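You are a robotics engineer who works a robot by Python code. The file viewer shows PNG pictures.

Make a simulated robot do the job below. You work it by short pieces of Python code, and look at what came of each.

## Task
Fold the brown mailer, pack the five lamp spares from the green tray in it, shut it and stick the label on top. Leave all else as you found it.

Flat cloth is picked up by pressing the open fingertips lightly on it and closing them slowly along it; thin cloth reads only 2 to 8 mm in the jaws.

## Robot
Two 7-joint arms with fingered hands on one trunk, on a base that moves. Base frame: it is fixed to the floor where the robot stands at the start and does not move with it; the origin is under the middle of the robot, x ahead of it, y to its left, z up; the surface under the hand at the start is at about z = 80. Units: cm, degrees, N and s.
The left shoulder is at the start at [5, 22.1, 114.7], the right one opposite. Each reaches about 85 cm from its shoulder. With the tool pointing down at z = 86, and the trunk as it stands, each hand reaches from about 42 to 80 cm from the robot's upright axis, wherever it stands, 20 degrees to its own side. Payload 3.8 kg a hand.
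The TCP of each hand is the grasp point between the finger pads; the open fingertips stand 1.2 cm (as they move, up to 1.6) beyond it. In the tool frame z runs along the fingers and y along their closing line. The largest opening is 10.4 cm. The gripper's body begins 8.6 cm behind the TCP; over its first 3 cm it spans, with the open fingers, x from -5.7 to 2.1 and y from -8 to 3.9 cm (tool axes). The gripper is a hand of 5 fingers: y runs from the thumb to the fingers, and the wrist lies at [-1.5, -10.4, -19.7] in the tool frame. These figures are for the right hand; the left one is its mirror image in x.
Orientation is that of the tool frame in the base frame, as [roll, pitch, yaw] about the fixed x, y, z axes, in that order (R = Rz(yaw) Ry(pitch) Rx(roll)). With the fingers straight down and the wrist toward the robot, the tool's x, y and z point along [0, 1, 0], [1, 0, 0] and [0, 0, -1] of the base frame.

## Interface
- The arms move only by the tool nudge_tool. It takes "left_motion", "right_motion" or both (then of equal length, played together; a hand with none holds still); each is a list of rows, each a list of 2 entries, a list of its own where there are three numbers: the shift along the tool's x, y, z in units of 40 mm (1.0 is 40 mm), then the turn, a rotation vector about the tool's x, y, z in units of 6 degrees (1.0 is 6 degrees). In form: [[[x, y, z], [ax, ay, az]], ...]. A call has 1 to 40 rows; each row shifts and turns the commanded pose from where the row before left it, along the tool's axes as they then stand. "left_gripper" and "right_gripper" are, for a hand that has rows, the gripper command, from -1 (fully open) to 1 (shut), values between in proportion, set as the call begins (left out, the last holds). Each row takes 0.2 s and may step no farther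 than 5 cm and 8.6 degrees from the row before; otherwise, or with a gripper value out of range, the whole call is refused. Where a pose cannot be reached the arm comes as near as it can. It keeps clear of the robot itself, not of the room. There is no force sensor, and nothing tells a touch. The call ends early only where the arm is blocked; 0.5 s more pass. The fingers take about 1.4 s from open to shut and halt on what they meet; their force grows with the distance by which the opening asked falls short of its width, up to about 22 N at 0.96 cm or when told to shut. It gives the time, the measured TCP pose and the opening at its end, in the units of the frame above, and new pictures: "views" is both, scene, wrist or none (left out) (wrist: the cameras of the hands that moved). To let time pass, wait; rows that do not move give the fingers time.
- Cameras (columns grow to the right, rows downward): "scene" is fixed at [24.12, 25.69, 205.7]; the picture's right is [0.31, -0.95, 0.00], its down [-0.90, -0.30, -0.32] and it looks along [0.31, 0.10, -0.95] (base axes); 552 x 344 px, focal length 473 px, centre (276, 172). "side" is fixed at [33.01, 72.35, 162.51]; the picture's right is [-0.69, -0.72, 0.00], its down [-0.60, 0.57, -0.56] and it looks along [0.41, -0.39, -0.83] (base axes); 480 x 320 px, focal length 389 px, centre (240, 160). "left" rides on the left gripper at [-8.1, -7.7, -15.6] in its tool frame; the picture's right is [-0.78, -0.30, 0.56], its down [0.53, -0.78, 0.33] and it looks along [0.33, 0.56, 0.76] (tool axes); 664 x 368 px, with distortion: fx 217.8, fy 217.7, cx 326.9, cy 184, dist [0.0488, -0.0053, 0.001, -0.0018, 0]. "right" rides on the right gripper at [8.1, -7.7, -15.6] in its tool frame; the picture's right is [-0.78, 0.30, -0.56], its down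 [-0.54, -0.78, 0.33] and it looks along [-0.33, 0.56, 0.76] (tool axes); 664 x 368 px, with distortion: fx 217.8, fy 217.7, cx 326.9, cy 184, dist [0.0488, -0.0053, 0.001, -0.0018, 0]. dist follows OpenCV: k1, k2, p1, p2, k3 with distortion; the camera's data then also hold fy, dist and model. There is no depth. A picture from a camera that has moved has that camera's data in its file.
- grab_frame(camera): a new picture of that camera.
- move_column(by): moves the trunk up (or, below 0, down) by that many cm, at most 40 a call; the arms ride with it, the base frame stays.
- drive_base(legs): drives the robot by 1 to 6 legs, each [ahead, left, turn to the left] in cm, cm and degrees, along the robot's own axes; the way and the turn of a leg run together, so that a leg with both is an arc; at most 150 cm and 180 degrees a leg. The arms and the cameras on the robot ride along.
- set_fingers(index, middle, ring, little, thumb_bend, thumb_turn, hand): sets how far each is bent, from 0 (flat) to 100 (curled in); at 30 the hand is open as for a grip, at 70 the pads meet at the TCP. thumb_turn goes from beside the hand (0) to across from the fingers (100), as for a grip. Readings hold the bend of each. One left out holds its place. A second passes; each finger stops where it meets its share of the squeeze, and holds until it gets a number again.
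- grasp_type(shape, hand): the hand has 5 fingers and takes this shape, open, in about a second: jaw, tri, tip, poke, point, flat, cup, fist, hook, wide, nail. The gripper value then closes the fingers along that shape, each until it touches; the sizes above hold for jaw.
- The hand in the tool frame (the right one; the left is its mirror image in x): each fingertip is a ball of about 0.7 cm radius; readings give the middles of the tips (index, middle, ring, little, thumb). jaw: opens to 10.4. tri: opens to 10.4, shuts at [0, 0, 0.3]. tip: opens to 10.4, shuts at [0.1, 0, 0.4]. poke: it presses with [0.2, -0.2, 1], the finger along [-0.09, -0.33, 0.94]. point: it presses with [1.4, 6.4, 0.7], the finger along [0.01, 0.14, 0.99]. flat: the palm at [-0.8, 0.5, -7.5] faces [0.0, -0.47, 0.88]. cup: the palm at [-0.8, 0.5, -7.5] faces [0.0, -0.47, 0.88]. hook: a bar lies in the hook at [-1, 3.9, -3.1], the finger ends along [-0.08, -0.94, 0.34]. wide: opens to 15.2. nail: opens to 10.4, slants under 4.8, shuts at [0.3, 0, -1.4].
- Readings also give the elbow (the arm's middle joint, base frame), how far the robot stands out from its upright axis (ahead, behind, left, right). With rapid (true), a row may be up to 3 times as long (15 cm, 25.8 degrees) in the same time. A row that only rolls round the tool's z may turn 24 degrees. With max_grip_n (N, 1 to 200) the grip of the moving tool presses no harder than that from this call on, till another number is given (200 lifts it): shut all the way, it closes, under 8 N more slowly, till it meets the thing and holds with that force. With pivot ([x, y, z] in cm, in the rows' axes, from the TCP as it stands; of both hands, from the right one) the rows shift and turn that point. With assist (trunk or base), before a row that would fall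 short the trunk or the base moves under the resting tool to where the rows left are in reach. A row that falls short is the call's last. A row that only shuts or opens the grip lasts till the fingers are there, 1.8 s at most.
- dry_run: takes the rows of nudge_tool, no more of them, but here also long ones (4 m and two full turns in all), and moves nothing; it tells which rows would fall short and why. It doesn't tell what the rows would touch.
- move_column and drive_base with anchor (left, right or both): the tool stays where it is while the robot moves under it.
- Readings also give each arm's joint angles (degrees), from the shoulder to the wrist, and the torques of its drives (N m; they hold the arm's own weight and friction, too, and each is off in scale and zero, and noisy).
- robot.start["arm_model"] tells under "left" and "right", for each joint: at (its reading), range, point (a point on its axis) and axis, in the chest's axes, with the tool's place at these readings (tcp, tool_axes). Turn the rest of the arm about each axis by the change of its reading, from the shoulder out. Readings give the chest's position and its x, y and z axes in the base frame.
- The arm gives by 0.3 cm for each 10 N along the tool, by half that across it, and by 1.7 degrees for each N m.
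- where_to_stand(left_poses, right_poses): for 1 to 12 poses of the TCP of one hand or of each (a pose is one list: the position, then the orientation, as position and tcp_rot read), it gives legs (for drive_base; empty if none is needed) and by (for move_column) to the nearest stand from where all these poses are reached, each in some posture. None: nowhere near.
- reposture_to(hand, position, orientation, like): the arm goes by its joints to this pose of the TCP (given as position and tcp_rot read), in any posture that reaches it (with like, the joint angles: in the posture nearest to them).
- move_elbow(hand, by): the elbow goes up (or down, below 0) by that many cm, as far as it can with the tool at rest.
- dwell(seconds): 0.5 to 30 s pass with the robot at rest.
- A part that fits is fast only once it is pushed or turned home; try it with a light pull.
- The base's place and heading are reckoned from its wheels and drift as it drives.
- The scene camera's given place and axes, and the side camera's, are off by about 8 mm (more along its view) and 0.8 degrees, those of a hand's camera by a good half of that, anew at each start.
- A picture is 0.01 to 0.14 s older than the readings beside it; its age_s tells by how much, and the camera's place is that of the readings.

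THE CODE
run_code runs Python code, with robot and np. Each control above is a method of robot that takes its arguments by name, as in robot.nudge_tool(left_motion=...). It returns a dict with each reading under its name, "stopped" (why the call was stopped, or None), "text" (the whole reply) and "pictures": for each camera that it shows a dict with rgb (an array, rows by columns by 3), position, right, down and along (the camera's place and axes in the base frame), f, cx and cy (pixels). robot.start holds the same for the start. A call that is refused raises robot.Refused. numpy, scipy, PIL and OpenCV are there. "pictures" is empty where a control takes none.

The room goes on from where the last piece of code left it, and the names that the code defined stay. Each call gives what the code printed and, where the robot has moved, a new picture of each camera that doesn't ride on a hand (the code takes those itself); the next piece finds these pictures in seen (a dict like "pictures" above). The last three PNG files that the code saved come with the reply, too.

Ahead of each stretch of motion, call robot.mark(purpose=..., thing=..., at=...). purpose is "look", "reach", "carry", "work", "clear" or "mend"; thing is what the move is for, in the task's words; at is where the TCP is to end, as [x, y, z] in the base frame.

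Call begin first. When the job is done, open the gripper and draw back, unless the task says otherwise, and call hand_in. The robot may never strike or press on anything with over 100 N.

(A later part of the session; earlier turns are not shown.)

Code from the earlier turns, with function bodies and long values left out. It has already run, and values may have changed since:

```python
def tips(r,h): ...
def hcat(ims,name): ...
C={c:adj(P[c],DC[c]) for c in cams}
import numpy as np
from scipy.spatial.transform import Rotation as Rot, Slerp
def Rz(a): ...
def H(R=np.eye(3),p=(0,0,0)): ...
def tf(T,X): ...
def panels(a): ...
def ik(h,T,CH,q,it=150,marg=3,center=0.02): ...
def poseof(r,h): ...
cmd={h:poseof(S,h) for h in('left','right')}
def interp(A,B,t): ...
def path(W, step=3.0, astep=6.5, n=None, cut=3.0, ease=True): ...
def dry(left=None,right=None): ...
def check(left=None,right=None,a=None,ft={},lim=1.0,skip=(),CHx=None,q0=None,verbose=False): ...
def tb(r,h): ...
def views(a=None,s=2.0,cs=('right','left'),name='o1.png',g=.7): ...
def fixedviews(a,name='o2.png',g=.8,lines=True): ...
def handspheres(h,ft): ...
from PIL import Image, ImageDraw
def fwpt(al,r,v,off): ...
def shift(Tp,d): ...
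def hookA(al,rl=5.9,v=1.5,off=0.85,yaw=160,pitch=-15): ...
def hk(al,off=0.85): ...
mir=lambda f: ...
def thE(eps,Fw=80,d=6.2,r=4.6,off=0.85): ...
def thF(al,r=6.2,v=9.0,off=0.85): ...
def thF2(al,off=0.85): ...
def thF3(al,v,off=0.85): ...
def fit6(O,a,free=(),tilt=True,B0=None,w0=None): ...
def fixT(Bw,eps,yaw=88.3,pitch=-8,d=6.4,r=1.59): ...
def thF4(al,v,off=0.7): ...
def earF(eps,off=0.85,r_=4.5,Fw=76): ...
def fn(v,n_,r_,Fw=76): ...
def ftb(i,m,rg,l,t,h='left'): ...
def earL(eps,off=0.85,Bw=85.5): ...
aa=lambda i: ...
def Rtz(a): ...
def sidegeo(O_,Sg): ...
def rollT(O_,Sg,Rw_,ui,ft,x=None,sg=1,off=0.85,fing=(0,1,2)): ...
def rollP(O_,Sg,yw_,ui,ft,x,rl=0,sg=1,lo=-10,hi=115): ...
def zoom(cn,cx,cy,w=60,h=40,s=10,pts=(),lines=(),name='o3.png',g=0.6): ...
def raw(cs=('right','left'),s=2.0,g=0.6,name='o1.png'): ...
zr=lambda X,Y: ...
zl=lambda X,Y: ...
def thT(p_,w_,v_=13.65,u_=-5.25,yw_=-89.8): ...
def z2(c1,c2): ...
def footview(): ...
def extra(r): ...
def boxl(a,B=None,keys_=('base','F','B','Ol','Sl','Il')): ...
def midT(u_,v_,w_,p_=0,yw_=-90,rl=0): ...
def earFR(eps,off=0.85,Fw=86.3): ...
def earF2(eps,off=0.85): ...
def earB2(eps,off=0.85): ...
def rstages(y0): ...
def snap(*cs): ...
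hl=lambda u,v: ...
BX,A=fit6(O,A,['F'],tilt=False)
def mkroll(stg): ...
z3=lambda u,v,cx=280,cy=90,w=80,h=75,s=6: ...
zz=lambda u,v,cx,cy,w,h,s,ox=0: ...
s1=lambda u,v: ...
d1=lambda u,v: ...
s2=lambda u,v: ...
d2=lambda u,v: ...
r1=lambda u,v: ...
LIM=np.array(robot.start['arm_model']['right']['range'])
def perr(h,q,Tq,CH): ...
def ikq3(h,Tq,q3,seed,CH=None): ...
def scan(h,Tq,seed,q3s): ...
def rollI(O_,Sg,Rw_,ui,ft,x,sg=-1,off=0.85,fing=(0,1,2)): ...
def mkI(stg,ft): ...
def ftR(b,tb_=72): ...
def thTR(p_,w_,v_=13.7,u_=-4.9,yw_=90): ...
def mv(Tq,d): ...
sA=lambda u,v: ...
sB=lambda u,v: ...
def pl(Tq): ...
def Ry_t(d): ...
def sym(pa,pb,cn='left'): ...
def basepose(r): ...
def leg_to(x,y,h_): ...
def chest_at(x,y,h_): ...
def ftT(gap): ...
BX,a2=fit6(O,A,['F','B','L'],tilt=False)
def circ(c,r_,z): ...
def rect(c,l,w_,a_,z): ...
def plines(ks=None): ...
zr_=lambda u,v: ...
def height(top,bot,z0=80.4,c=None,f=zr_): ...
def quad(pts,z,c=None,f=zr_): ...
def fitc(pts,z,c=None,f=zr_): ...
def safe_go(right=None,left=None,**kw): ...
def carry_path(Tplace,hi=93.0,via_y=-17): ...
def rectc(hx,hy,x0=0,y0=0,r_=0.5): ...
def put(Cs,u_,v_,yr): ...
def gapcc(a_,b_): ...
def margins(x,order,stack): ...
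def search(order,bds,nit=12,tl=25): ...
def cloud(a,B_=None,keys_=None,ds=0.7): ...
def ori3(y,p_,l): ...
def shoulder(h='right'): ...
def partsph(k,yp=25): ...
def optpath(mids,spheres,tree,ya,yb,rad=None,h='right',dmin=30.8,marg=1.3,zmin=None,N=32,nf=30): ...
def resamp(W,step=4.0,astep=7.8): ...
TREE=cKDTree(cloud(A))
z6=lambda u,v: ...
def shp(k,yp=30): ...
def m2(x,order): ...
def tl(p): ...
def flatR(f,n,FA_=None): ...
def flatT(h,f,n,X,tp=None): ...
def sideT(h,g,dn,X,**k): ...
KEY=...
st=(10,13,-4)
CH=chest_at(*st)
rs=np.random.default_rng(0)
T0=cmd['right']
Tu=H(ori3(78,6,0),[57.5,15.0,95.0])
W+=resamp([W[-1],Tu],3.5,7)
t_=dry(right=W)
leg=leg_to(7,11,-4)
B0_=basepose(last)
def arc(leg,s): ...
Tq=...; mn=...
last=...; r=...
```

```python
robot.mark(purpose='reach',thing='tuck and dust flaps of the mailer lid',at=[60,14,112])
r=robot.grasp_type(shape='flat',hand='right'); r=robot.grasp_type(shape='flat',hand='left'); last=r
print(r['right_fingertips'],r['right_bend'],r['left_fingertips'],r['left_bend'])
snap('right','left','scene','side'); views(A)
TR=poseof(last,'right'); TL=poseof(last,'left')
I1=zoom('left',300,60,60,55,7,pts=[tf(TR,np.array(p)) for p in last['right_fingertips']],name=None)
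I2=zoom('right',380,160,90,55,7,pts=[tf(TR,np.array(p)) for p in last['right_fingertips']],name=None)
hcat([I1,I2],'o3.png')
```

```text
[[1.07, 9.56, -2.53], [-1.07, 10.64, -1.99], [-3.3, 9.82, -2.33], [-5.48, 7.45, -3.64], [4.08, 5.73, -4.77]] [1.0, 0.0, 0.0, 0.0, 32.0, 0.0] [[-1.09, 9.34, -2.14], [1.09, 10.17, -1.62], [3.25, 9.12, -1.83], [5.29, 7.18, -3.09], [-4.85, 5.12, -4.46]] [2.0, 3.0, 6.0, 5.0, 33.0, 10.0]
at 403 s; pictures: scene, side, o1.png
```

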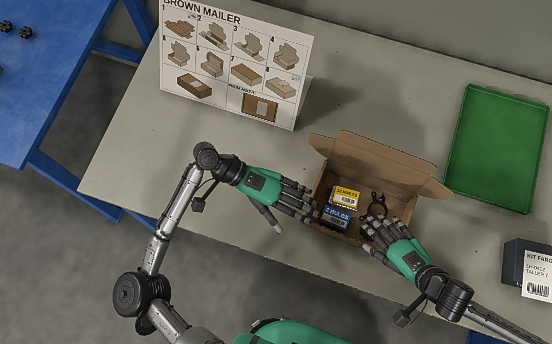

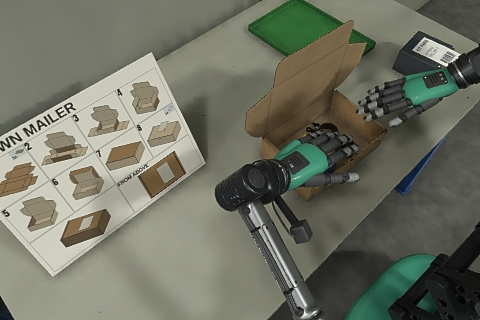

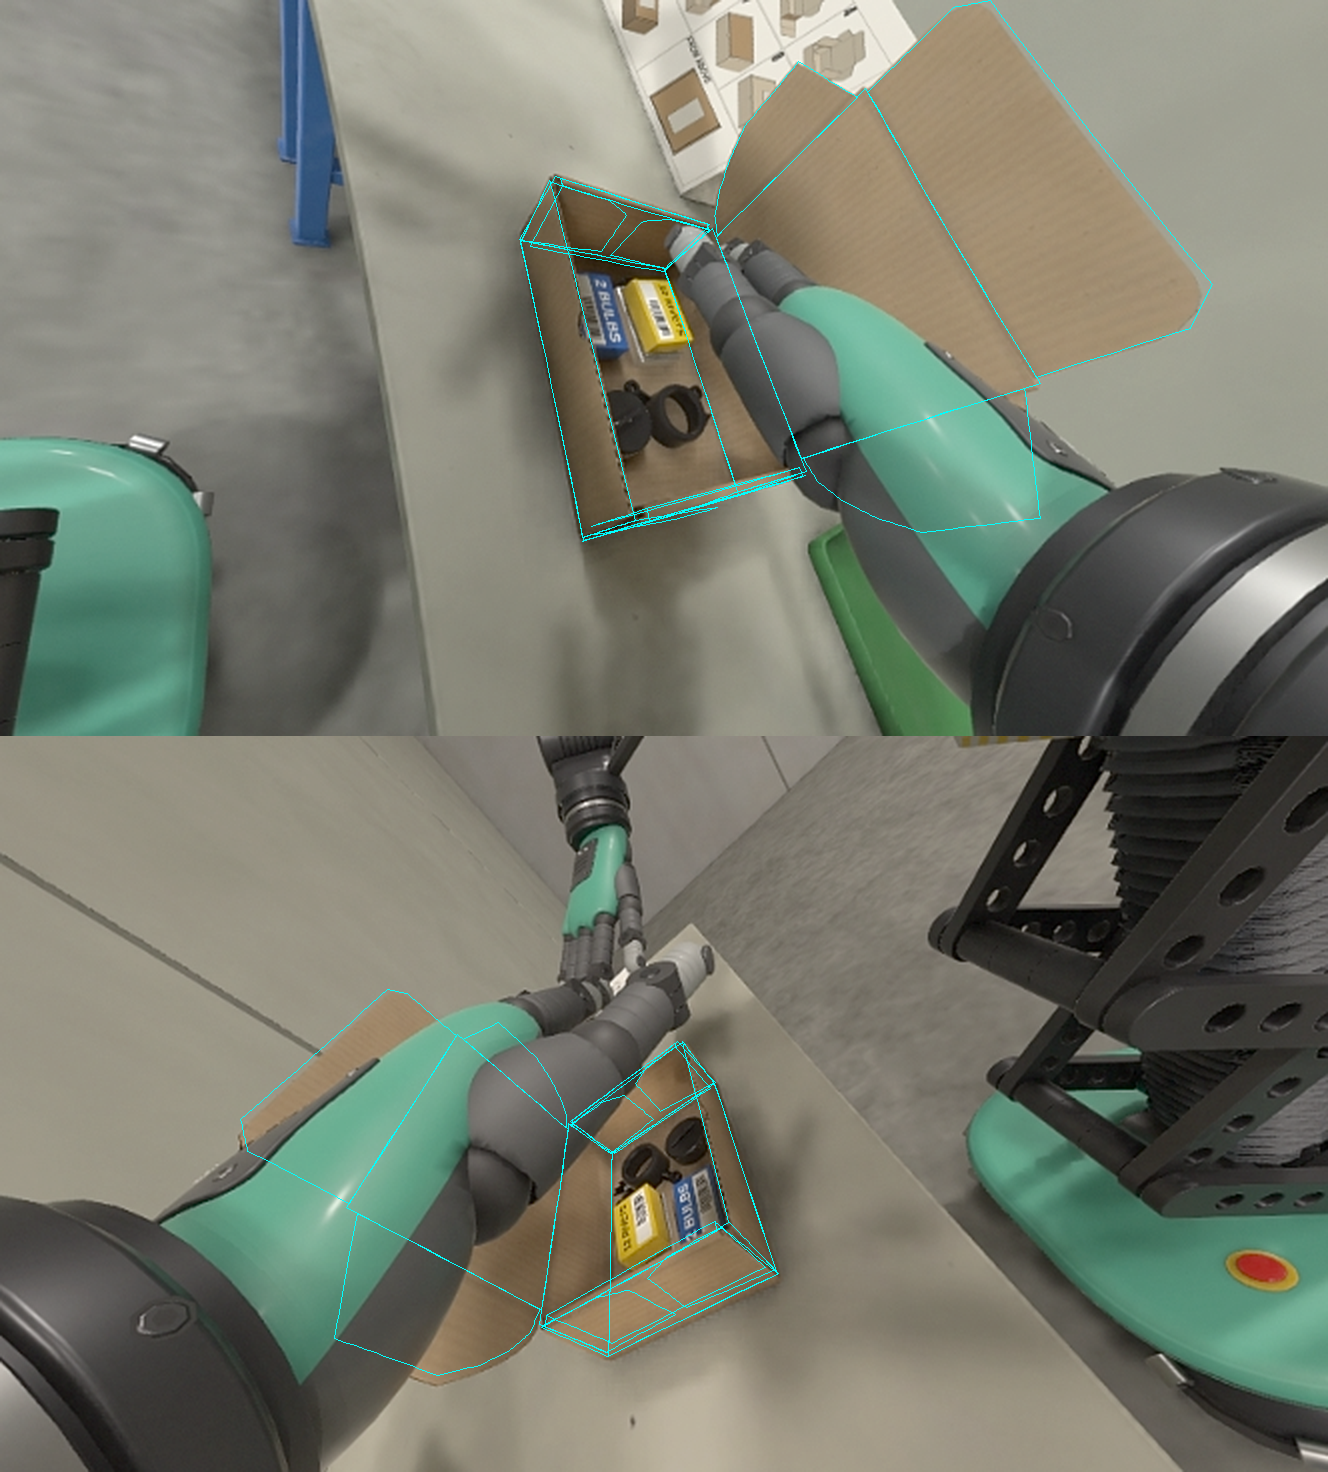

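```python
FA=np.radians(62)
FLR=np.array([[1.07,9.56,-2.53],[-1.07,10.64,-1.99],[-3.3,9.82,-2.33],[-5.48,7.45,-3.64],[4.08,5.73,-4.77]]); FLL=FLR*[-1,1,1]
FTF={'right':FLR,'left':FLL}
def flatT(h,f,n,X):
    R_=BX[:3,:3]@flatR(f,n); return H(R_,tf(BX,np.array(X,float))-R_@FTF[h][1])
Hh=np.array([8.86,0,7.54]); LL=16.55; TLn=6.95
dirv=lambda a:np.array([-np.sin(np.radians(a)),0,np.cos(np.radians(a))])
def tuckT(th,ps,gam=20,v=-3.5,off=0,back=2.3):
    f=np.array([np.cos(np.radians(gam)),0,-np.sin(np.radians(gam))]); n=np.array([-np.sin(np.radians(gam)),0,-np.cos(np.radians(gam))])
    K=Hh+LL*dirv(th)+[0,v,0]; al=th+ps+gam-90
    if al<=0: X=K+TLn*dirv(th+ps)-(0.82+off)*n+back*f
    else: X=K+(TLn-back-0.7*np.radians(al))*dirv(th+ps)+(0.85+off)*dirv(th+ps-90)
    return flatT('right',f,n,X)
def flapT(h,th,ph,g,dn=20,off=0,back=2.3,hc=12.0):
    m=-1 if h=='right' else 1; eh=dirv(th); en=dirv(th+90); ev=np.array([0,m,0.]); p_=np.radians(ph)
    ef=ev*np.cos(p_)+en*np.sin(p_); eo=-en*np.cos(p_)+ev*np.sin(p_); g_=np.radians(g); d_=np.radians(dn)
    f=np.array([np.cos(g_)*np.cos(d_),-m*np.sin(g_)*np.cos(d_),-np.sin(d_)]); n=np.array([-np.sin(g_),-m*np.cos(g_),0]); al=g+ph-90
    if al<=0: X=Hh+hc*eh+11.45*ev+6.7*ef-(0.82+off)*n+back*f
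    else: X=Hh+(hc-back*np.sin(d_+np.radians(10)))*eh+11.45*ev+(6.7-back*np.cos(d_+np.radians(10))-0.7*np.radians(al))*ef+(0.85+off)*eo
    return flatT(h,f,n,X)
def Aof(th,ps=0,pl=None,pr=None):
    a=dict(A); a['L']=90+th-A['B']; a['T']=ps
    if pl is not None: a['Dl']=pl
    if pr is not None: a['Dr']=pr
    return a
print(np.round(panels(Aof(10,40))['T'][1][3],2), Hh+LL*dirv(10)+TLn*dirv(50))
Tpre=tuckT(3.4,0,off=0.9,back=3.0)
TLw=flapT('left',3.4,0,25,off=3.5,back=1.0)
mid=H(interp(cmd['right'],Tpre,0.6)[:3,:3],[47,10.5,108.5]); mid2=mv(Tpre,[-3.5,0,1.6])
WR=path([cmd['right'],mid,mid2,Tpre],step=3.5,astep=7)
WL=path([cmd['left'],TLw],n=len(WR))
print(len(WR),np.round(Tpre[:3,3],1),np.round(TLw[:3,3],1))
SEQ=[(6,1),(9,5),(10.5,14),(10.5,26),(9.5,40),(8,55),(6,70),(4.5,85),(3.5,100),(3,112)]
WT=[tuckT(*s) for s in SEQ]
print(dry(left=WL,right=WR)[:300]); print(dry(right=WR+WT)[:300])
check(WL,WR,A,ft=FTF,lim=2.0)
```

```text
[ 0.66  9.6  28.3 ] [ 0.66  0.   28.31]
11 [ 61.3  14.7 108.3] [ 63.3  35.8 103.3]
every row is in reach
left fingertips at the last pose, as now bent (base frame): [[72.5, 37.7, 101.9], [72.6, 37.6, 99.5], [71.0, 38.2, 97.9], [68.6, 39.8, 96.6], [69.8, 39.5, 107.0]]
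right fingertips at the last pose, as now bent (base frame): [[70.4, 15.3, 112.2], [71.3, 13.0, 111.8], [70.3, 10.9
every row is in reach
right fingertips at the last pose, as now bent (base frame): [[63.5, 15.7, 103.7], [64.4, 13.5, 103.3], [63.4, 11.3, 103.6], [60.8, 9.3, 104.5], [59.6, 19.0, 105.3]]
rows 11 ik err {'left': np.float64(0.0), 'right': np.float64(0.0)} end q {'left': [25, 66, -10, 93, 126, -52, 37], 'right': [125, 12, -99, 93, 71, -79, 84]}
  l Dl/ring_tip 0.14@6; r T/middle_tip 0.90@8; l Dl/middle_tip 0.95@7; r T/little_tip 1.00@10; r T/ring 1.04@9; r T/ring_tip 1.09@8; r T/index 1.14@10; r T/index_tip 1.15@9; r T/middle 1.25@10; l Dl/ring 1.35@6; l Dl/middle 1.37@7; r T/little 1.53@10
at 403 s; pictures: scene, side
```

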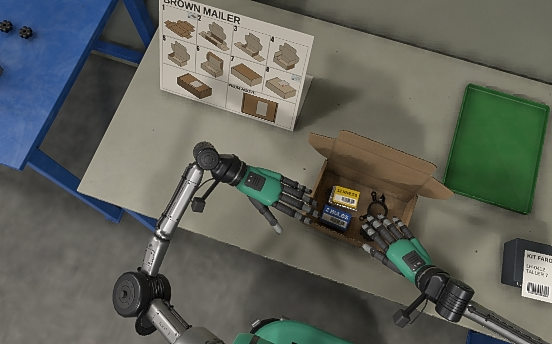

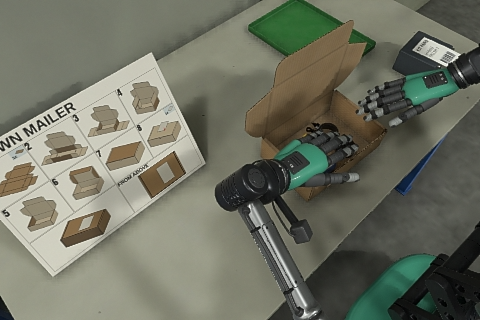

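```python
mid=H(interp(cmd['right'],Tpre,0.6)[:3,:3],[47,10.5,109.0]); mid2=mv(Tpre,[-3.5,0,2.2])
WR=path([cmd['right'],mid,mid2,Tpre],step=3.5,astep=7)
ml=mv(interp(cmd['left'],TLw,0.6),[-1.0,4.0,0])
WL=path([cmd['left'],ml,TLw],n=len(WR))
check(WL,WR,A,ft=FTF,lim=2.0)
robot.mark(purpose='reach',thing='tuck of the mailer lid',at=[round(float(v),1) for v in Tpre[:3,3]])
r=safe_go(left=WL,right=WR,max_grip_n=200)
snap('right','left','scene','side'); views(A); fixedviews(A)
print(tb(r,'right'),tb(r,'left'))
```

```text
rows 11 ik err {'left': np.float64(0.0), 'right': np.float64(0.0)} end q {'left': [26, 67, -10, 93, 126, -52, 37], 'right': [125, 12, -99, 93, 71, -79, 84]}
  r T/little_tip 1.00@10; r T/ring 1.09@10; r T/index 1.14@10; r T/middle 1.25@10; r T/index_tip 1.28@9; r T/middle_tip 1.29@8; r T/ring_tip 1.38@9; r T/little 1.53@10
Traceback (most recent call last):
  File "code269", line 8, in <module>
    r=safe_go(left=WL,right=WR,max_grip_n=200)
  File "code227", line 8, in safe_go
    return go(left=left,right=right,**kw)
Refused: row 2 steps farther than a row can; nothing moved
at 403 s; pictures: scene, side
```

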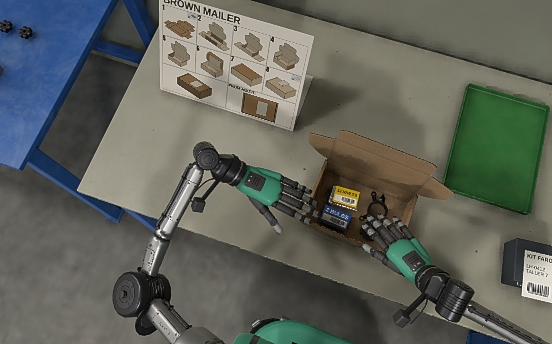

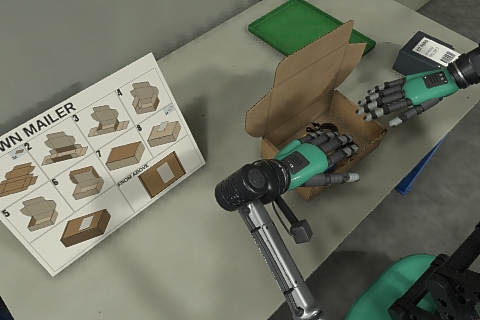

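```python
def both(WLk,WRk,step=3.5,astep=7):
    n=max(len(path(WLk,step=step,astep=astep)),len(path(WRk,step=step,astep=astep)))
    return path(WLk,n=n),path(WRk,n=n)
def maxstep(h,W):
    Q=[cmd[h]]+list(W); return round(max(np.linalg.norm(b[:3,3]-a[:3,3]) for a,b in zip(Q[:-1],Q[1:])),1),round(max(np.degrees(Rot.from_matrix(a[:3,:3].T@b[:3,:3]).magnitude()) for a,b in zip(Q[:-1],Q[1:])),1)
WL,WR=both([cmd['left'],ml,TLw],[cmd['right'],mid,mid2,Tpre])
print(len(WL),maxstep('left',WL),maxstep('right',WR))
check(WL,WR,A,ft=FTF,lim=2.0)
r=safe_go(left=WL,right=WR,max_grip_n=200)
snap('right','left','scene','side'); views(A); fixedviews(A)
print(tb(r,'right'),tb(r,'left'))
```

```text
20 (np.float64(1.0), np.float64(6.5)) (np.float64(1.6), np.float64(3.5))
rows 20 ik err {'left': np.float64(0.0), 'right': np.float64(0.0)} end q {'left': [25, 64, -7, 93, 122, -54, 38], 'right': [123, 13, -97, 93, 69, -80, 84]}
  r T/little_tip 1.00@19; r T/ring 1.09@18; r T/index 1.14@19; r T/index_tip 1.25@17; r T/middle 1.25@19; r T/ring_tip 1.27@17; r T/middle_tip 1.29@16; r T/little 1.53@19
>> None ["left joints allow a turn about the tool's z of: [110.0, -100.0]", "right joints allow a turn about the tool's z of: [80.0, -140.0]"]
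left [63.25, 35.83, 103.24] [-118.6, 69.9, 150.3] off [-0.02  0.03 -0.04] 0.3 gap 9.61 q [28, 70, -16, 93, 131, -50, 34]
right [61.28, 14.76, 108.48] [172.2, -0.1, 86.2] off [-0.03  0.06  0.14] 0.3 gap 9.62 q [129, 12, -103, 92, 75, -75, 85]
[[ 9.71 -1.28 32.09]
 [10.84 -3.34 31.73]
 [10.01 -5.65 31.92]
 [ 7.49 -7.84 32.89]
 [ 5.6   1.71 33.79]] [[10.53 21.73 21.72]
 [10.8  21.65 19.11]
 [ 9.3  22.34 17.47]
 [ 6.16 23.41 16.3 ]
 [ 7.44 23.21 25.85]]
at 408 s; pictures: scene, side, o1.png, o2.png
```

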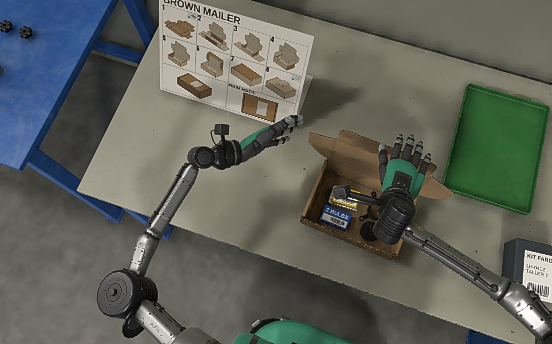

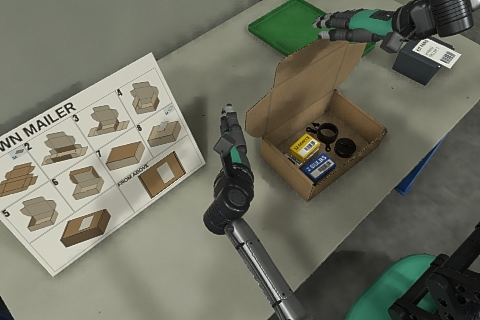

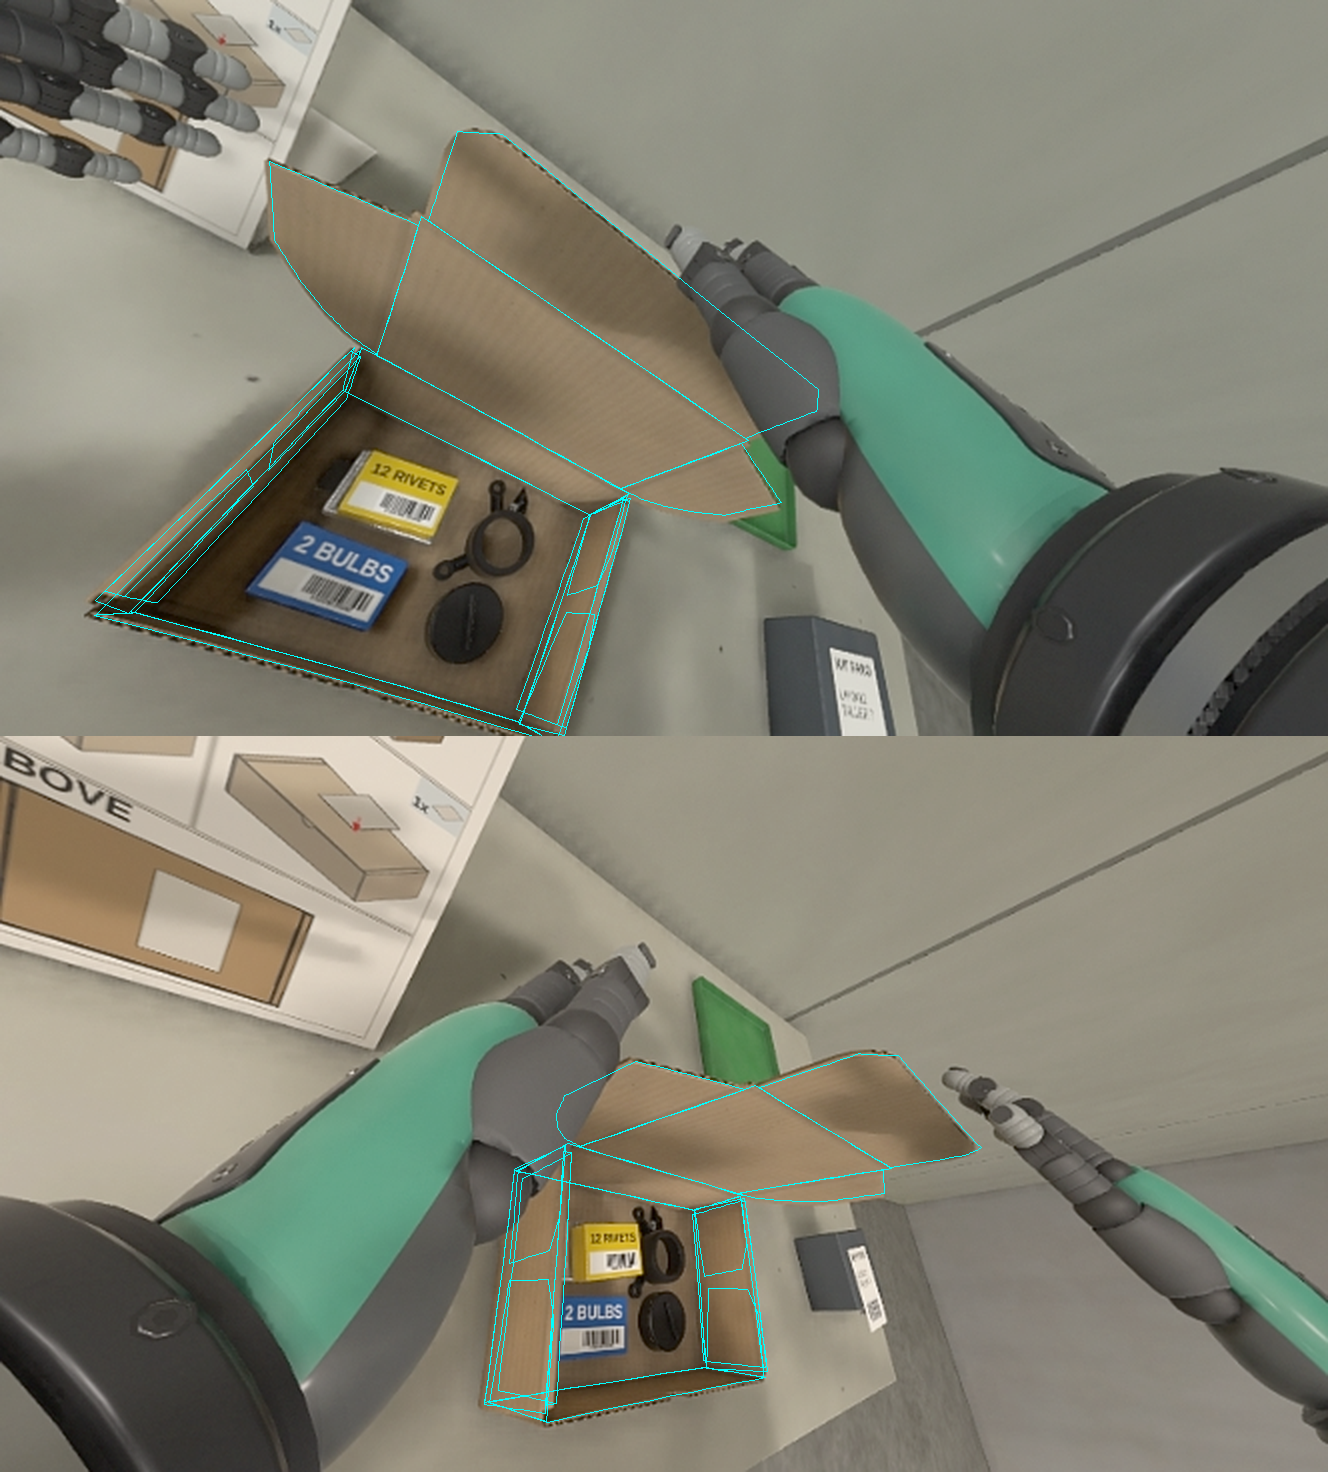

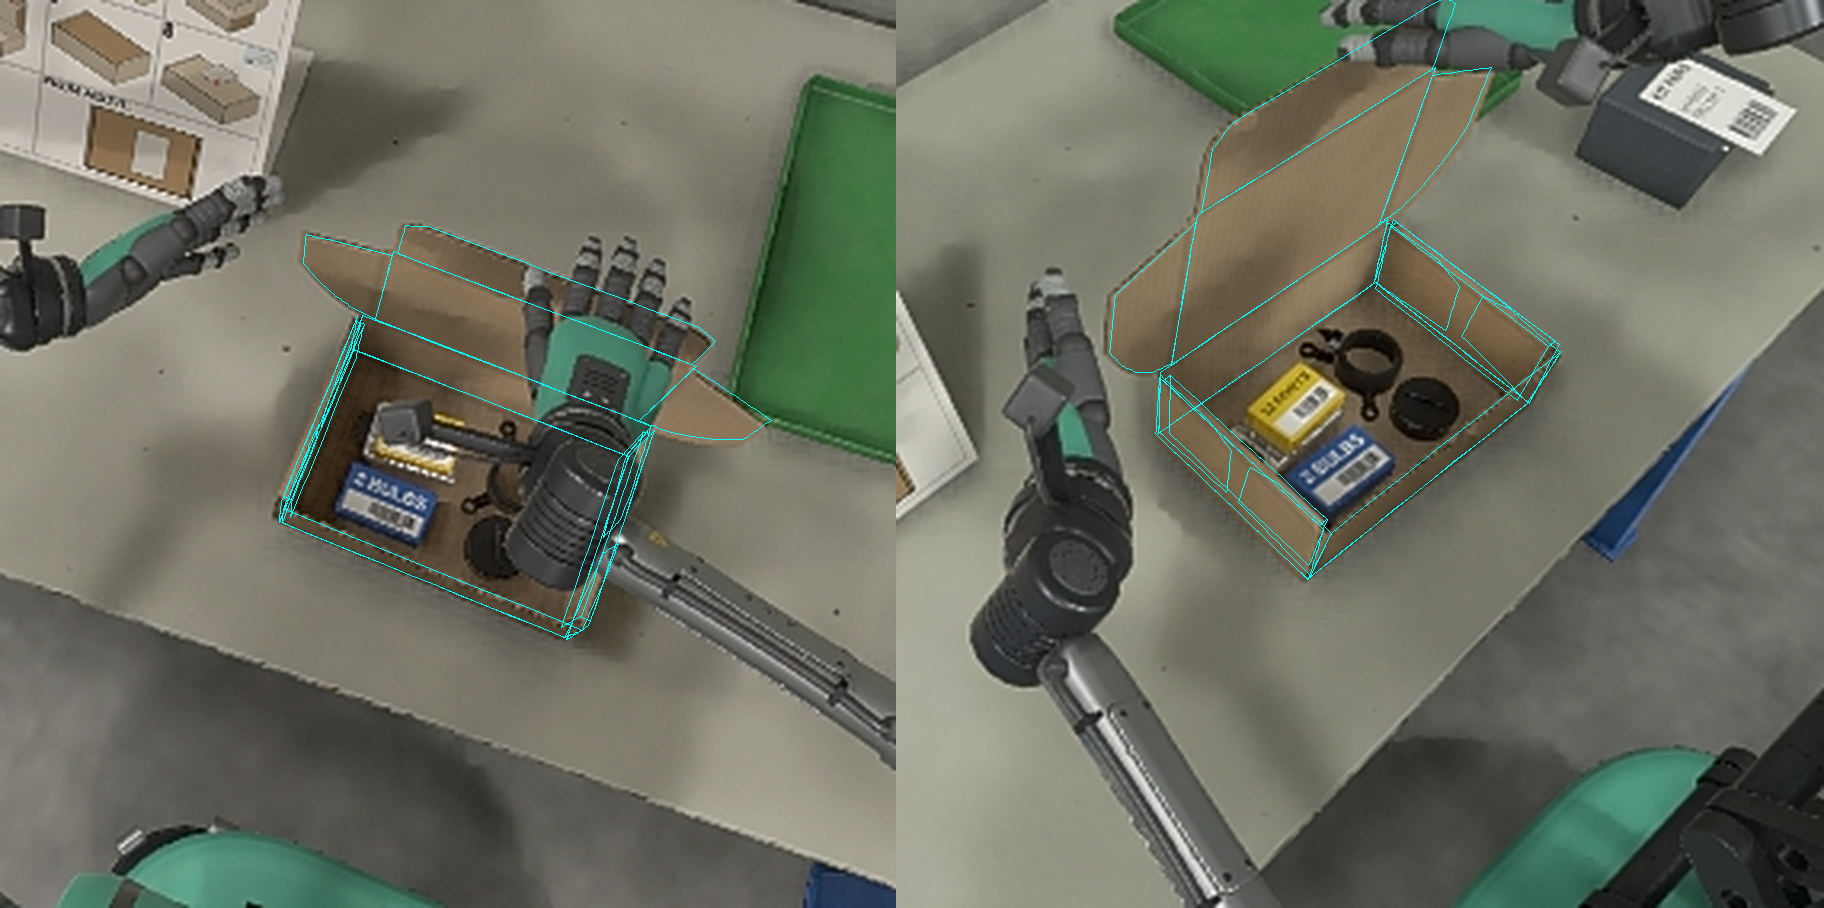

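```python
cCardL=dict(C['left']); cDispR=dict(C['right'])
robot.mark(purpose='work',thing='crease the tuck of the mailer lid',at=[round(float(v),1) for v in WT[-1][:3,3]])
W=[tuckT(3.6,0,off=0.05,back=2.45)]+[mv(Tq,[0,0,-0.15]) for Tq in WT[:5]]
print(maxstep('right',W))
r=safe_go(right=W)
snap('right','left'); views(Aof(9.5,40))
print(tb(r,'right'),r['right_bend'])
```

```text
(np.float64(1.7), np.float64(0.0))
>> None ["right joints allow a turn about the tool's z of: [110.0, -220.0]"]
left [63.19, 35.8, 103.33] [-118.7, 70.1, 150.2] off [-0.08 -0.    0.05] 0.3 gap 9.61 q [28, 70, -16, 93, 131, -50, 34]
right [53.63, 15.4, 105.16] [171.1, -0.1, 86.0] off [-0.11  0.16  0.2 ] 0.9 gap 0.0 q [132, 13, -104, 109, 73, -79, 100]
[[ 2.14 -1.07 29.2 ]
 [ 3.09 -3.28 28.61]
 [ 2.32 -5.63 28.96]
 [-0.3  -7.76 29.7 ]
 [-2.17  1.8  30.57]] [0.0, 0.0, 0.0, 0.0, 32.0, 0.0]
at 409 s; pictures: scene, side, o1.png
```

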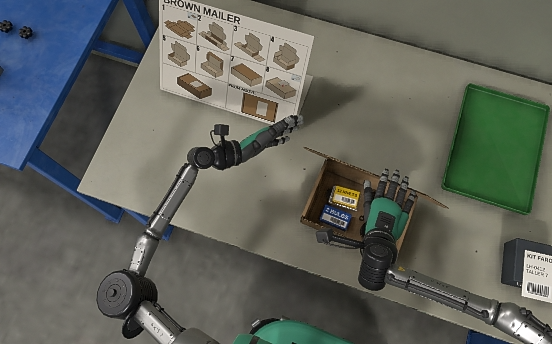

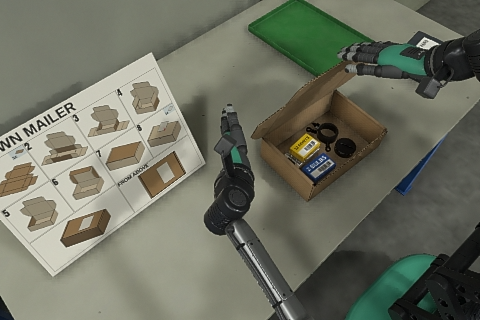

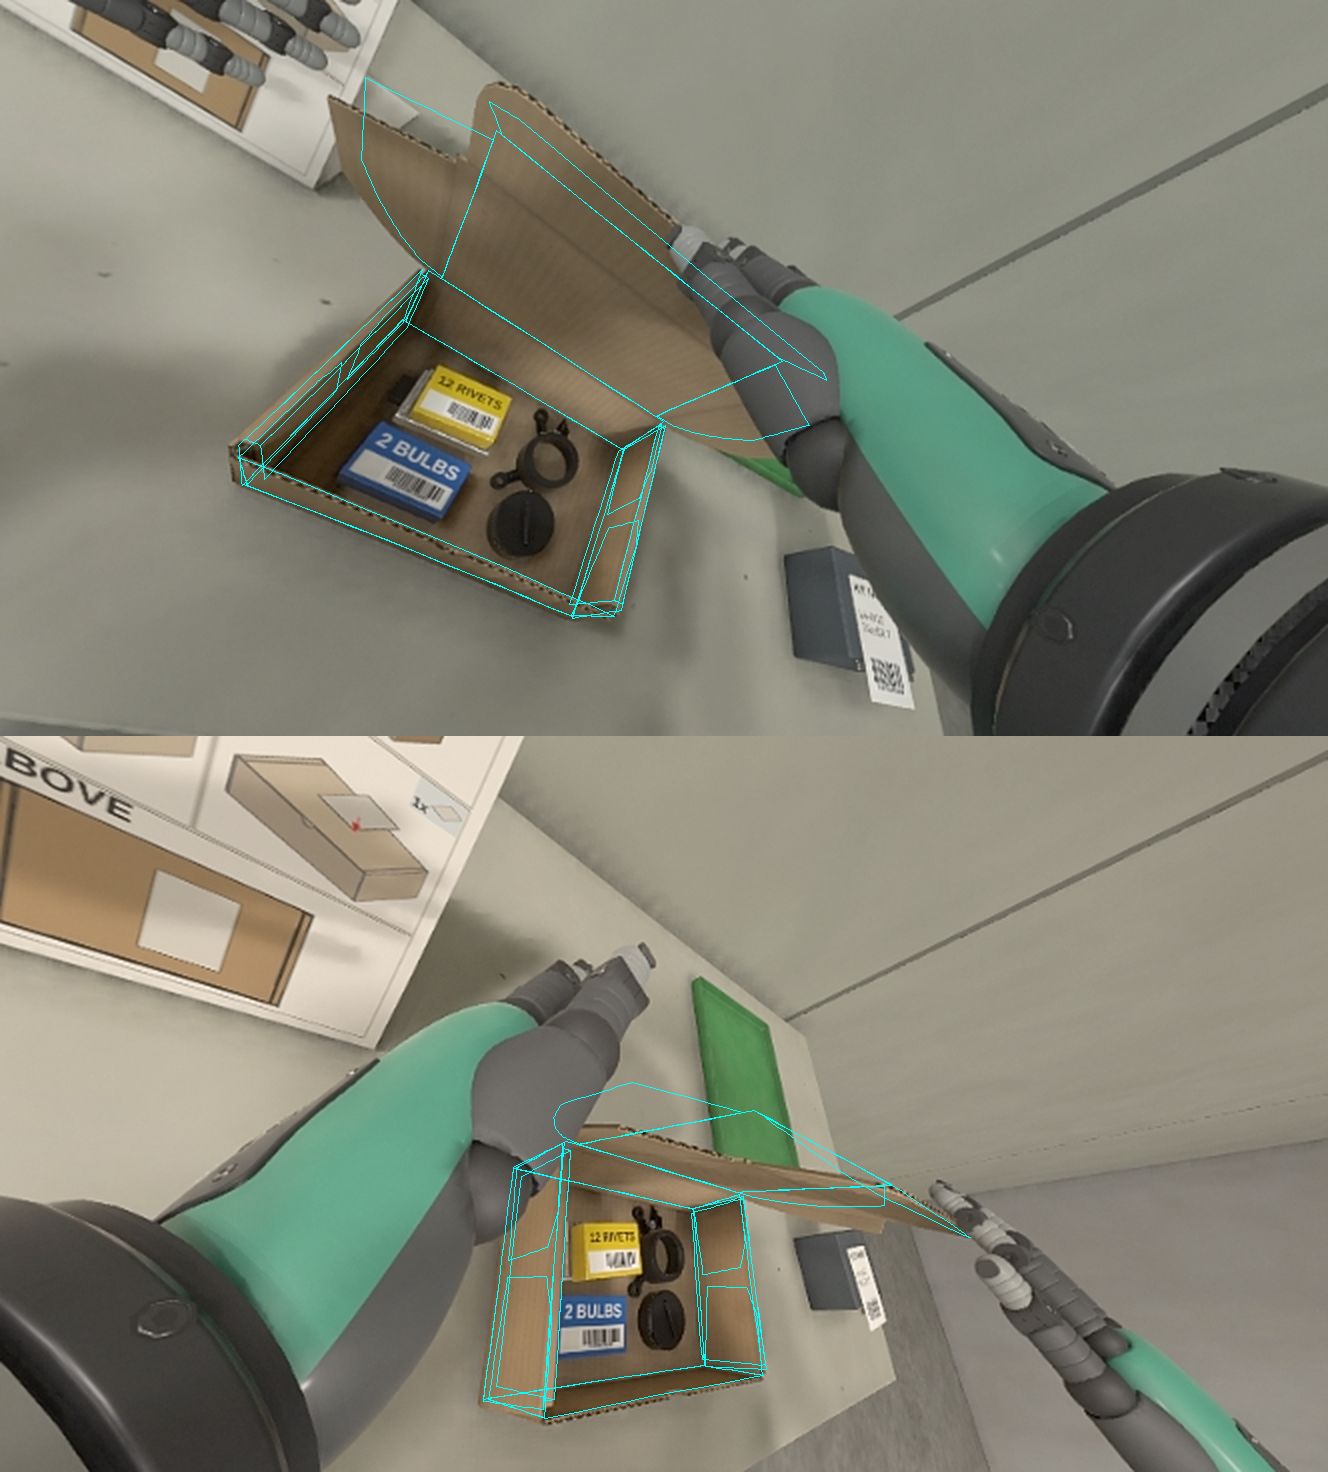

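```python
def lidlines(a,ks=('L','T','Dl','Dr')):
    pn=panels(a); return [tf(BX,np.vstack([pn[k][1],pn[k][1][:1]])) for k in ks]
a=Aof(20,8)
I1=zoom('left',400,235,110,45,6,lines=lidlines(a),pts=tips(r,'right'),name=None)
I2=zoom('right',260,90,110,60,6,lines=lidlines(a),name=None)
o=Image.new('RGB',(1320,I1.height+I2.height)); o.paste(I1,(0,0)); o.paste(I2,(0,I1.height)); o.save('o3.png')
print(r['right_fingertips'],r['right_joint torques'])
```

```text
[[1.21, 9.78, -2.76], [-1.0, 10.63, -2.03], [-3.35, 9.92, -2.5], [-5.48, 7.45, -3.64], [4.08, 5.73, -4.77]] [12.04, 3.95, 4.15, -2.25, 0.31, 0.06, 0.23]
at 409 s; pictures: o3.png
```

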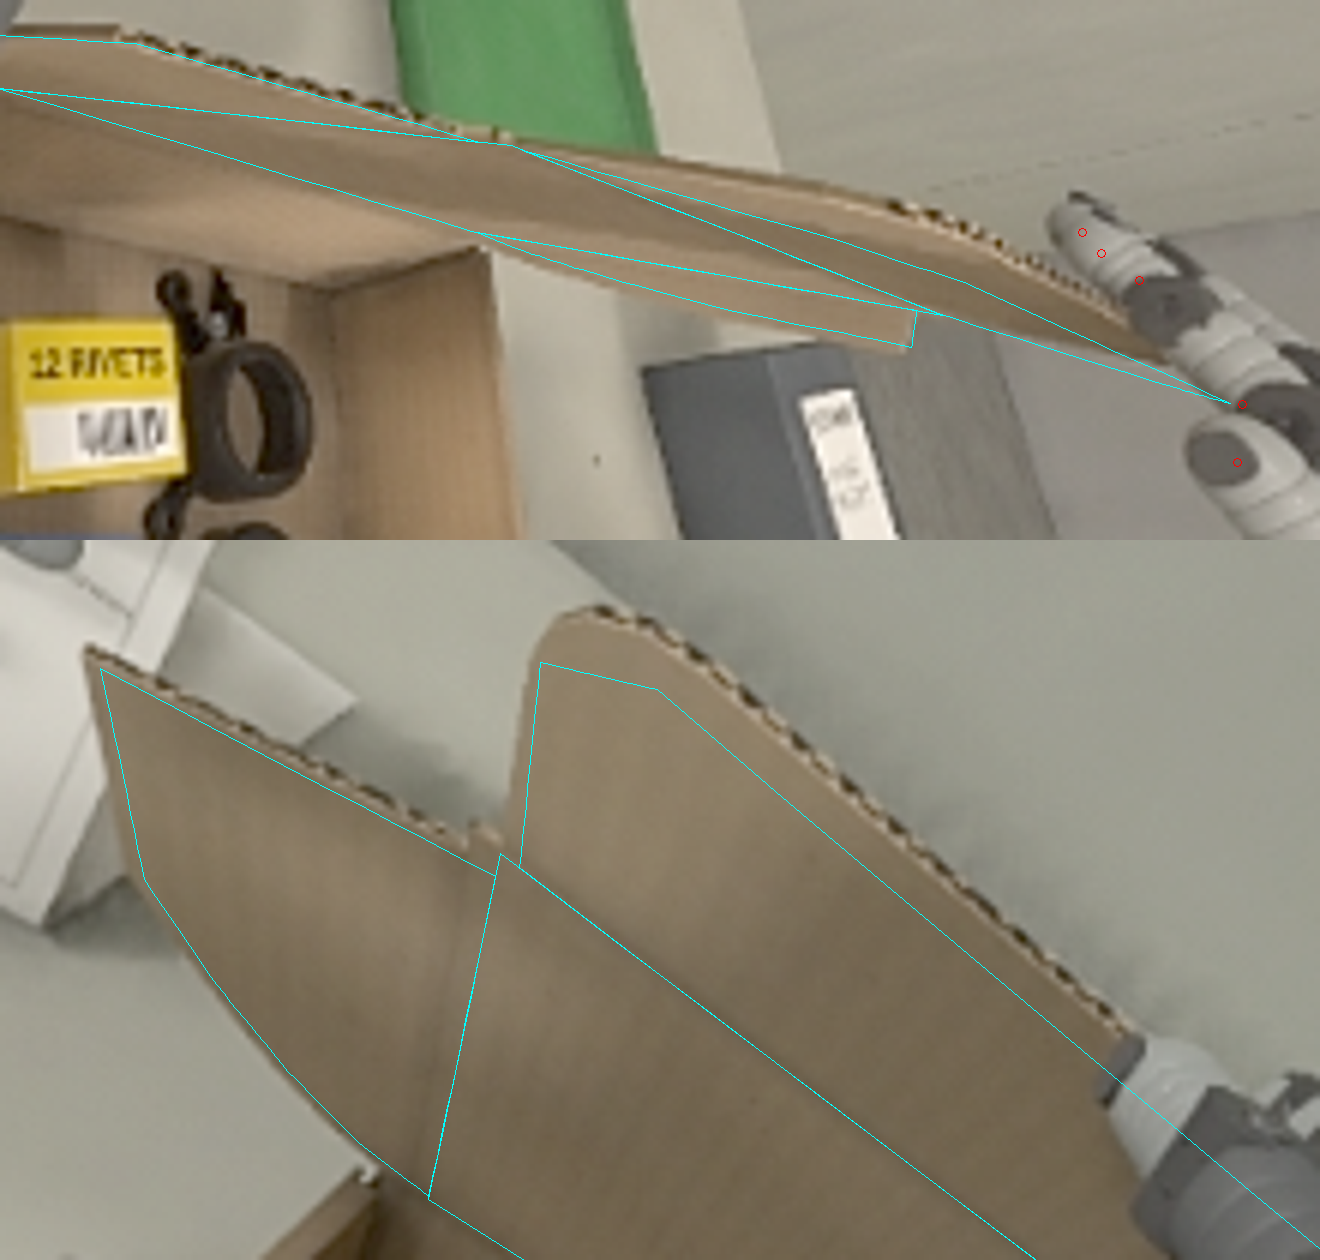

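```python
def backT(th,off=0,v=8.5,h=12.5,g=40,dn=20):
    X=Hh+h*dirv(th)+[0,v,0]+(0.85+off)*dirv(th+90); return sideT('left',g,dn,X)
def sideT(h,g,dn,X):
    m=-1 if h=='right' else 1; g_=np.radians(g); d_=np.radians(dn)
    return flatT(h,[np.cos(g_)*np.cos(d_),-m*np.sin(g_)*np.cos(d_),-np.sin(d_)],[-np.sin(g_),-m*np.cos(g_),0],X)
a20=Aof(20,0)
Wk=[cmd['left'],sideT('left',28,20,[4.0,21.5,19.0]),sideT('left',34,20,[0.3,16,18.7]),backT(20,off=2.0,v=9.0),backT(20,off=0.3)]
WL=path(Wk,step=2.8,astep=6,cut=2.0)+[backT(17.5),backT(14.5),backT(12)]
print(len(WL),maxstep('left',WL)); check(WL[:-3],None,a20,ft=FTF,lim=1.5)
print(dry(left=WL)[:60])
```

```text
12 (np.float64(2.7), np.float64(3.0))
rows 9 ik err {'left': np.float64(0.0), 'right': np.float64(0.0)} end q {'left': [23, 69, -15, 108, 130, -50, 35], 'right': [127, 14, -101, 109, 70, -81, 98]}
  r T/middle -0.84@0; r T/index -0.75@0; r T/ring -0.60@8; l L/index_tip -0.15@8; r T/index_tip 0.11@8; r T/little_tip 0.17@0; r T/ring_tip 0.32@8; l L/index 0.36@8; l L/middle_tip 0.37@8; l T/thumb_tip 0.51@8; l T/index 0.74@8; r T/little 0.95@0; l T/index_tip 0.99@8; l L/middle 0.99@8; r T/middle_tip 1.05@8; l Dl/index 1.13@8; l T/thumb 1.20@8
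every row is in reach
left fingertips at the last pose, as n
at 409 s; pictures: scene, side
```

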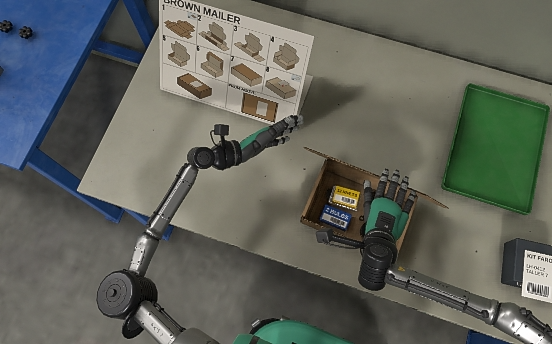

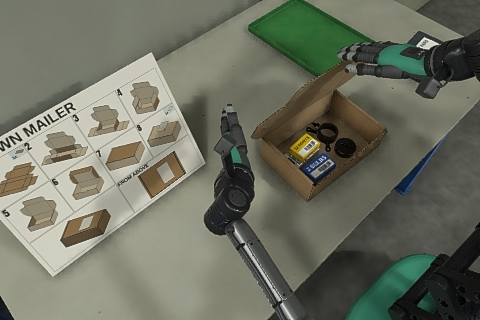

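```python
kw=dict(h=11,dn=8,v=8.5)
Wk=[cmd['left'],sideT('left',28,16,[4.2,21.5,18.5]),sideT('left',34,11,[0.8,16,17.6]),backT(20,off=2.0,h=11,dn=8,v=9),backT(20,off=0.4,**kw)]
WL=path(Wk,step=2.8,astep=6,cut=2.0)+[backT(17.5,**kw),backT(14.5,**kw),backT(11.5,**kw)]
print(len(WL),maxstep('left',WL)); check(WL[:-3],None,a20,ft=FTF,lim=1.2)
robot.mark(purpose='work',thing='back the lid while the tuck is creased',at=[round(float(v),1) for v in WL[-1][:3,3]])
r=safe_go(left=WL)
snap('right','left'); views(Aof(9.5,40))
print(tb(r,'right'),r['right_bend'],r['right_fingertips'],r['left_fingertips'],r['right_joint torques'])
```

```text
12 (np.float64(2.7), np.float64(3.6))
rows 9 ik err {'left': np.float64(0.0), 'right': np.float64(0.0)} end q {'left': [12, 56, -5, 104, 131, -53, 19], 'right': [127, 14, -101, 109, 70, -81, 98]}
  r T/middle -0.84@0; r T/index -0.75@0; r T/ring -0.60@8; r T/index_tip 0.11@8; r T/little_tip 0.17@0; r T/ring_tip 0.32@8; l L/index_tip 0.35@8; l L/middle_tip 0.47@8; r T/little 0.95@0; l L/index 0.99@8; r T/middle_tip 1.05@8
>> None ["left joints allow a turn about the tool's z of: [110.0, -130.0]"]
left [56.55, 26.01, 100.65] [-118.3, 81.8, 135.5] off [-0.12 -0.09  0.06] 0.3 gap 0.0 q [18, 58, -11, 102, 134, -52, 18]
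right [53.67, 15.28, 105.13] [171.7, 0.1, 86.1] off [-0.07  0.04  0.17] 0.3 gap 0.0 q [131, 13, -104, 109, 73, -79, 100]
[[ 2.06 -1.23 28.77]
 [ 3.18 -3.36 28.47]
 [ 2.19 -5.6  28.61]
 [-0.07 -7.77 29.54]
 [-2.07  1.71 30.47]] [0.0, 0.0, 0.0, 0.0, 32.0, 0.0] [[1.14, 9.57, -2.49], [-1.0, 10.63, -2.03], [-3.23, 9.66, -2.3], [-5.4, 7.56, -3.55], [4.08, 5.73, -4.77]] [[-1.15, 9.62, -2.37], [1.11, 10.64, -1.94], [3.21, 9.76, -2.39], [5.43, 7.37, -3.3], [-3.95, 5.53, -4.67]] [13.38, 5.06, 5.61, -2.81, 0.03, 0.06, 0.22]
at 412 s; pictures: scene, side, o1.png
```

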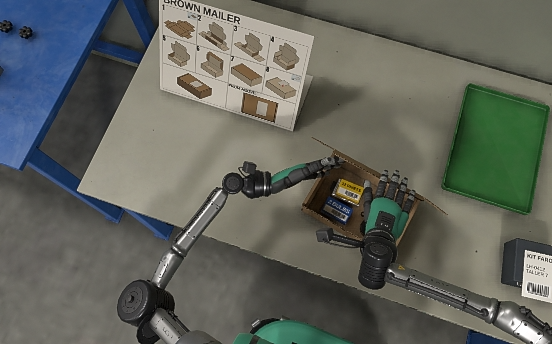

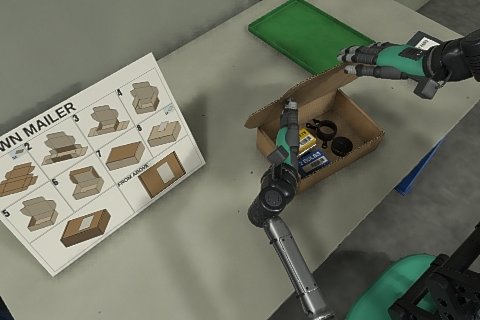

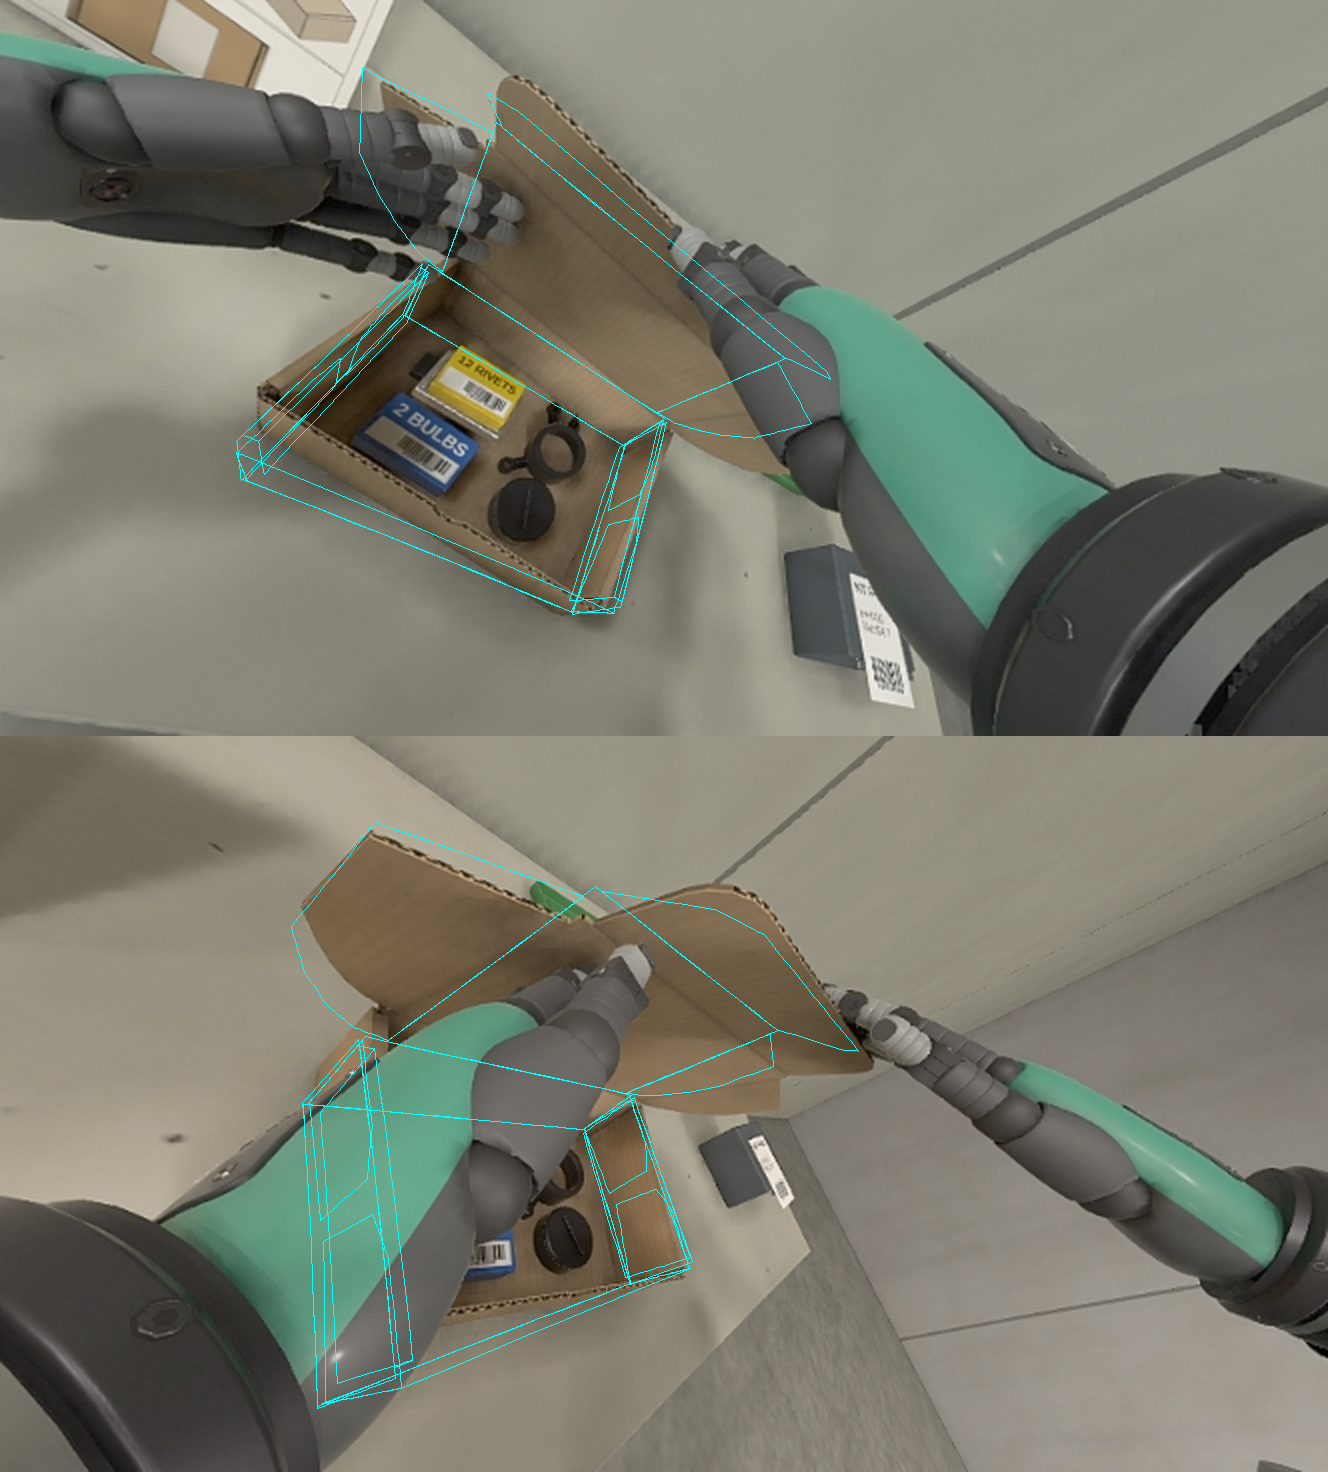

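```python
snap('scene','side')
I1=zoom('right',235,175,125,150,4,name=None,g=.7); I2=zoom('left',300,180,160,150,4,name=None,g=.7)
o=Image.new('RGB',(I1.width+I2.width,1200)); o.paste(I1,(0,0)); o.paste(I2,(I1.width,0)); o.save('o3.png')
fixedviews(Aof(20,5))
```

```text
at 412 s; pictures: o2.png
```

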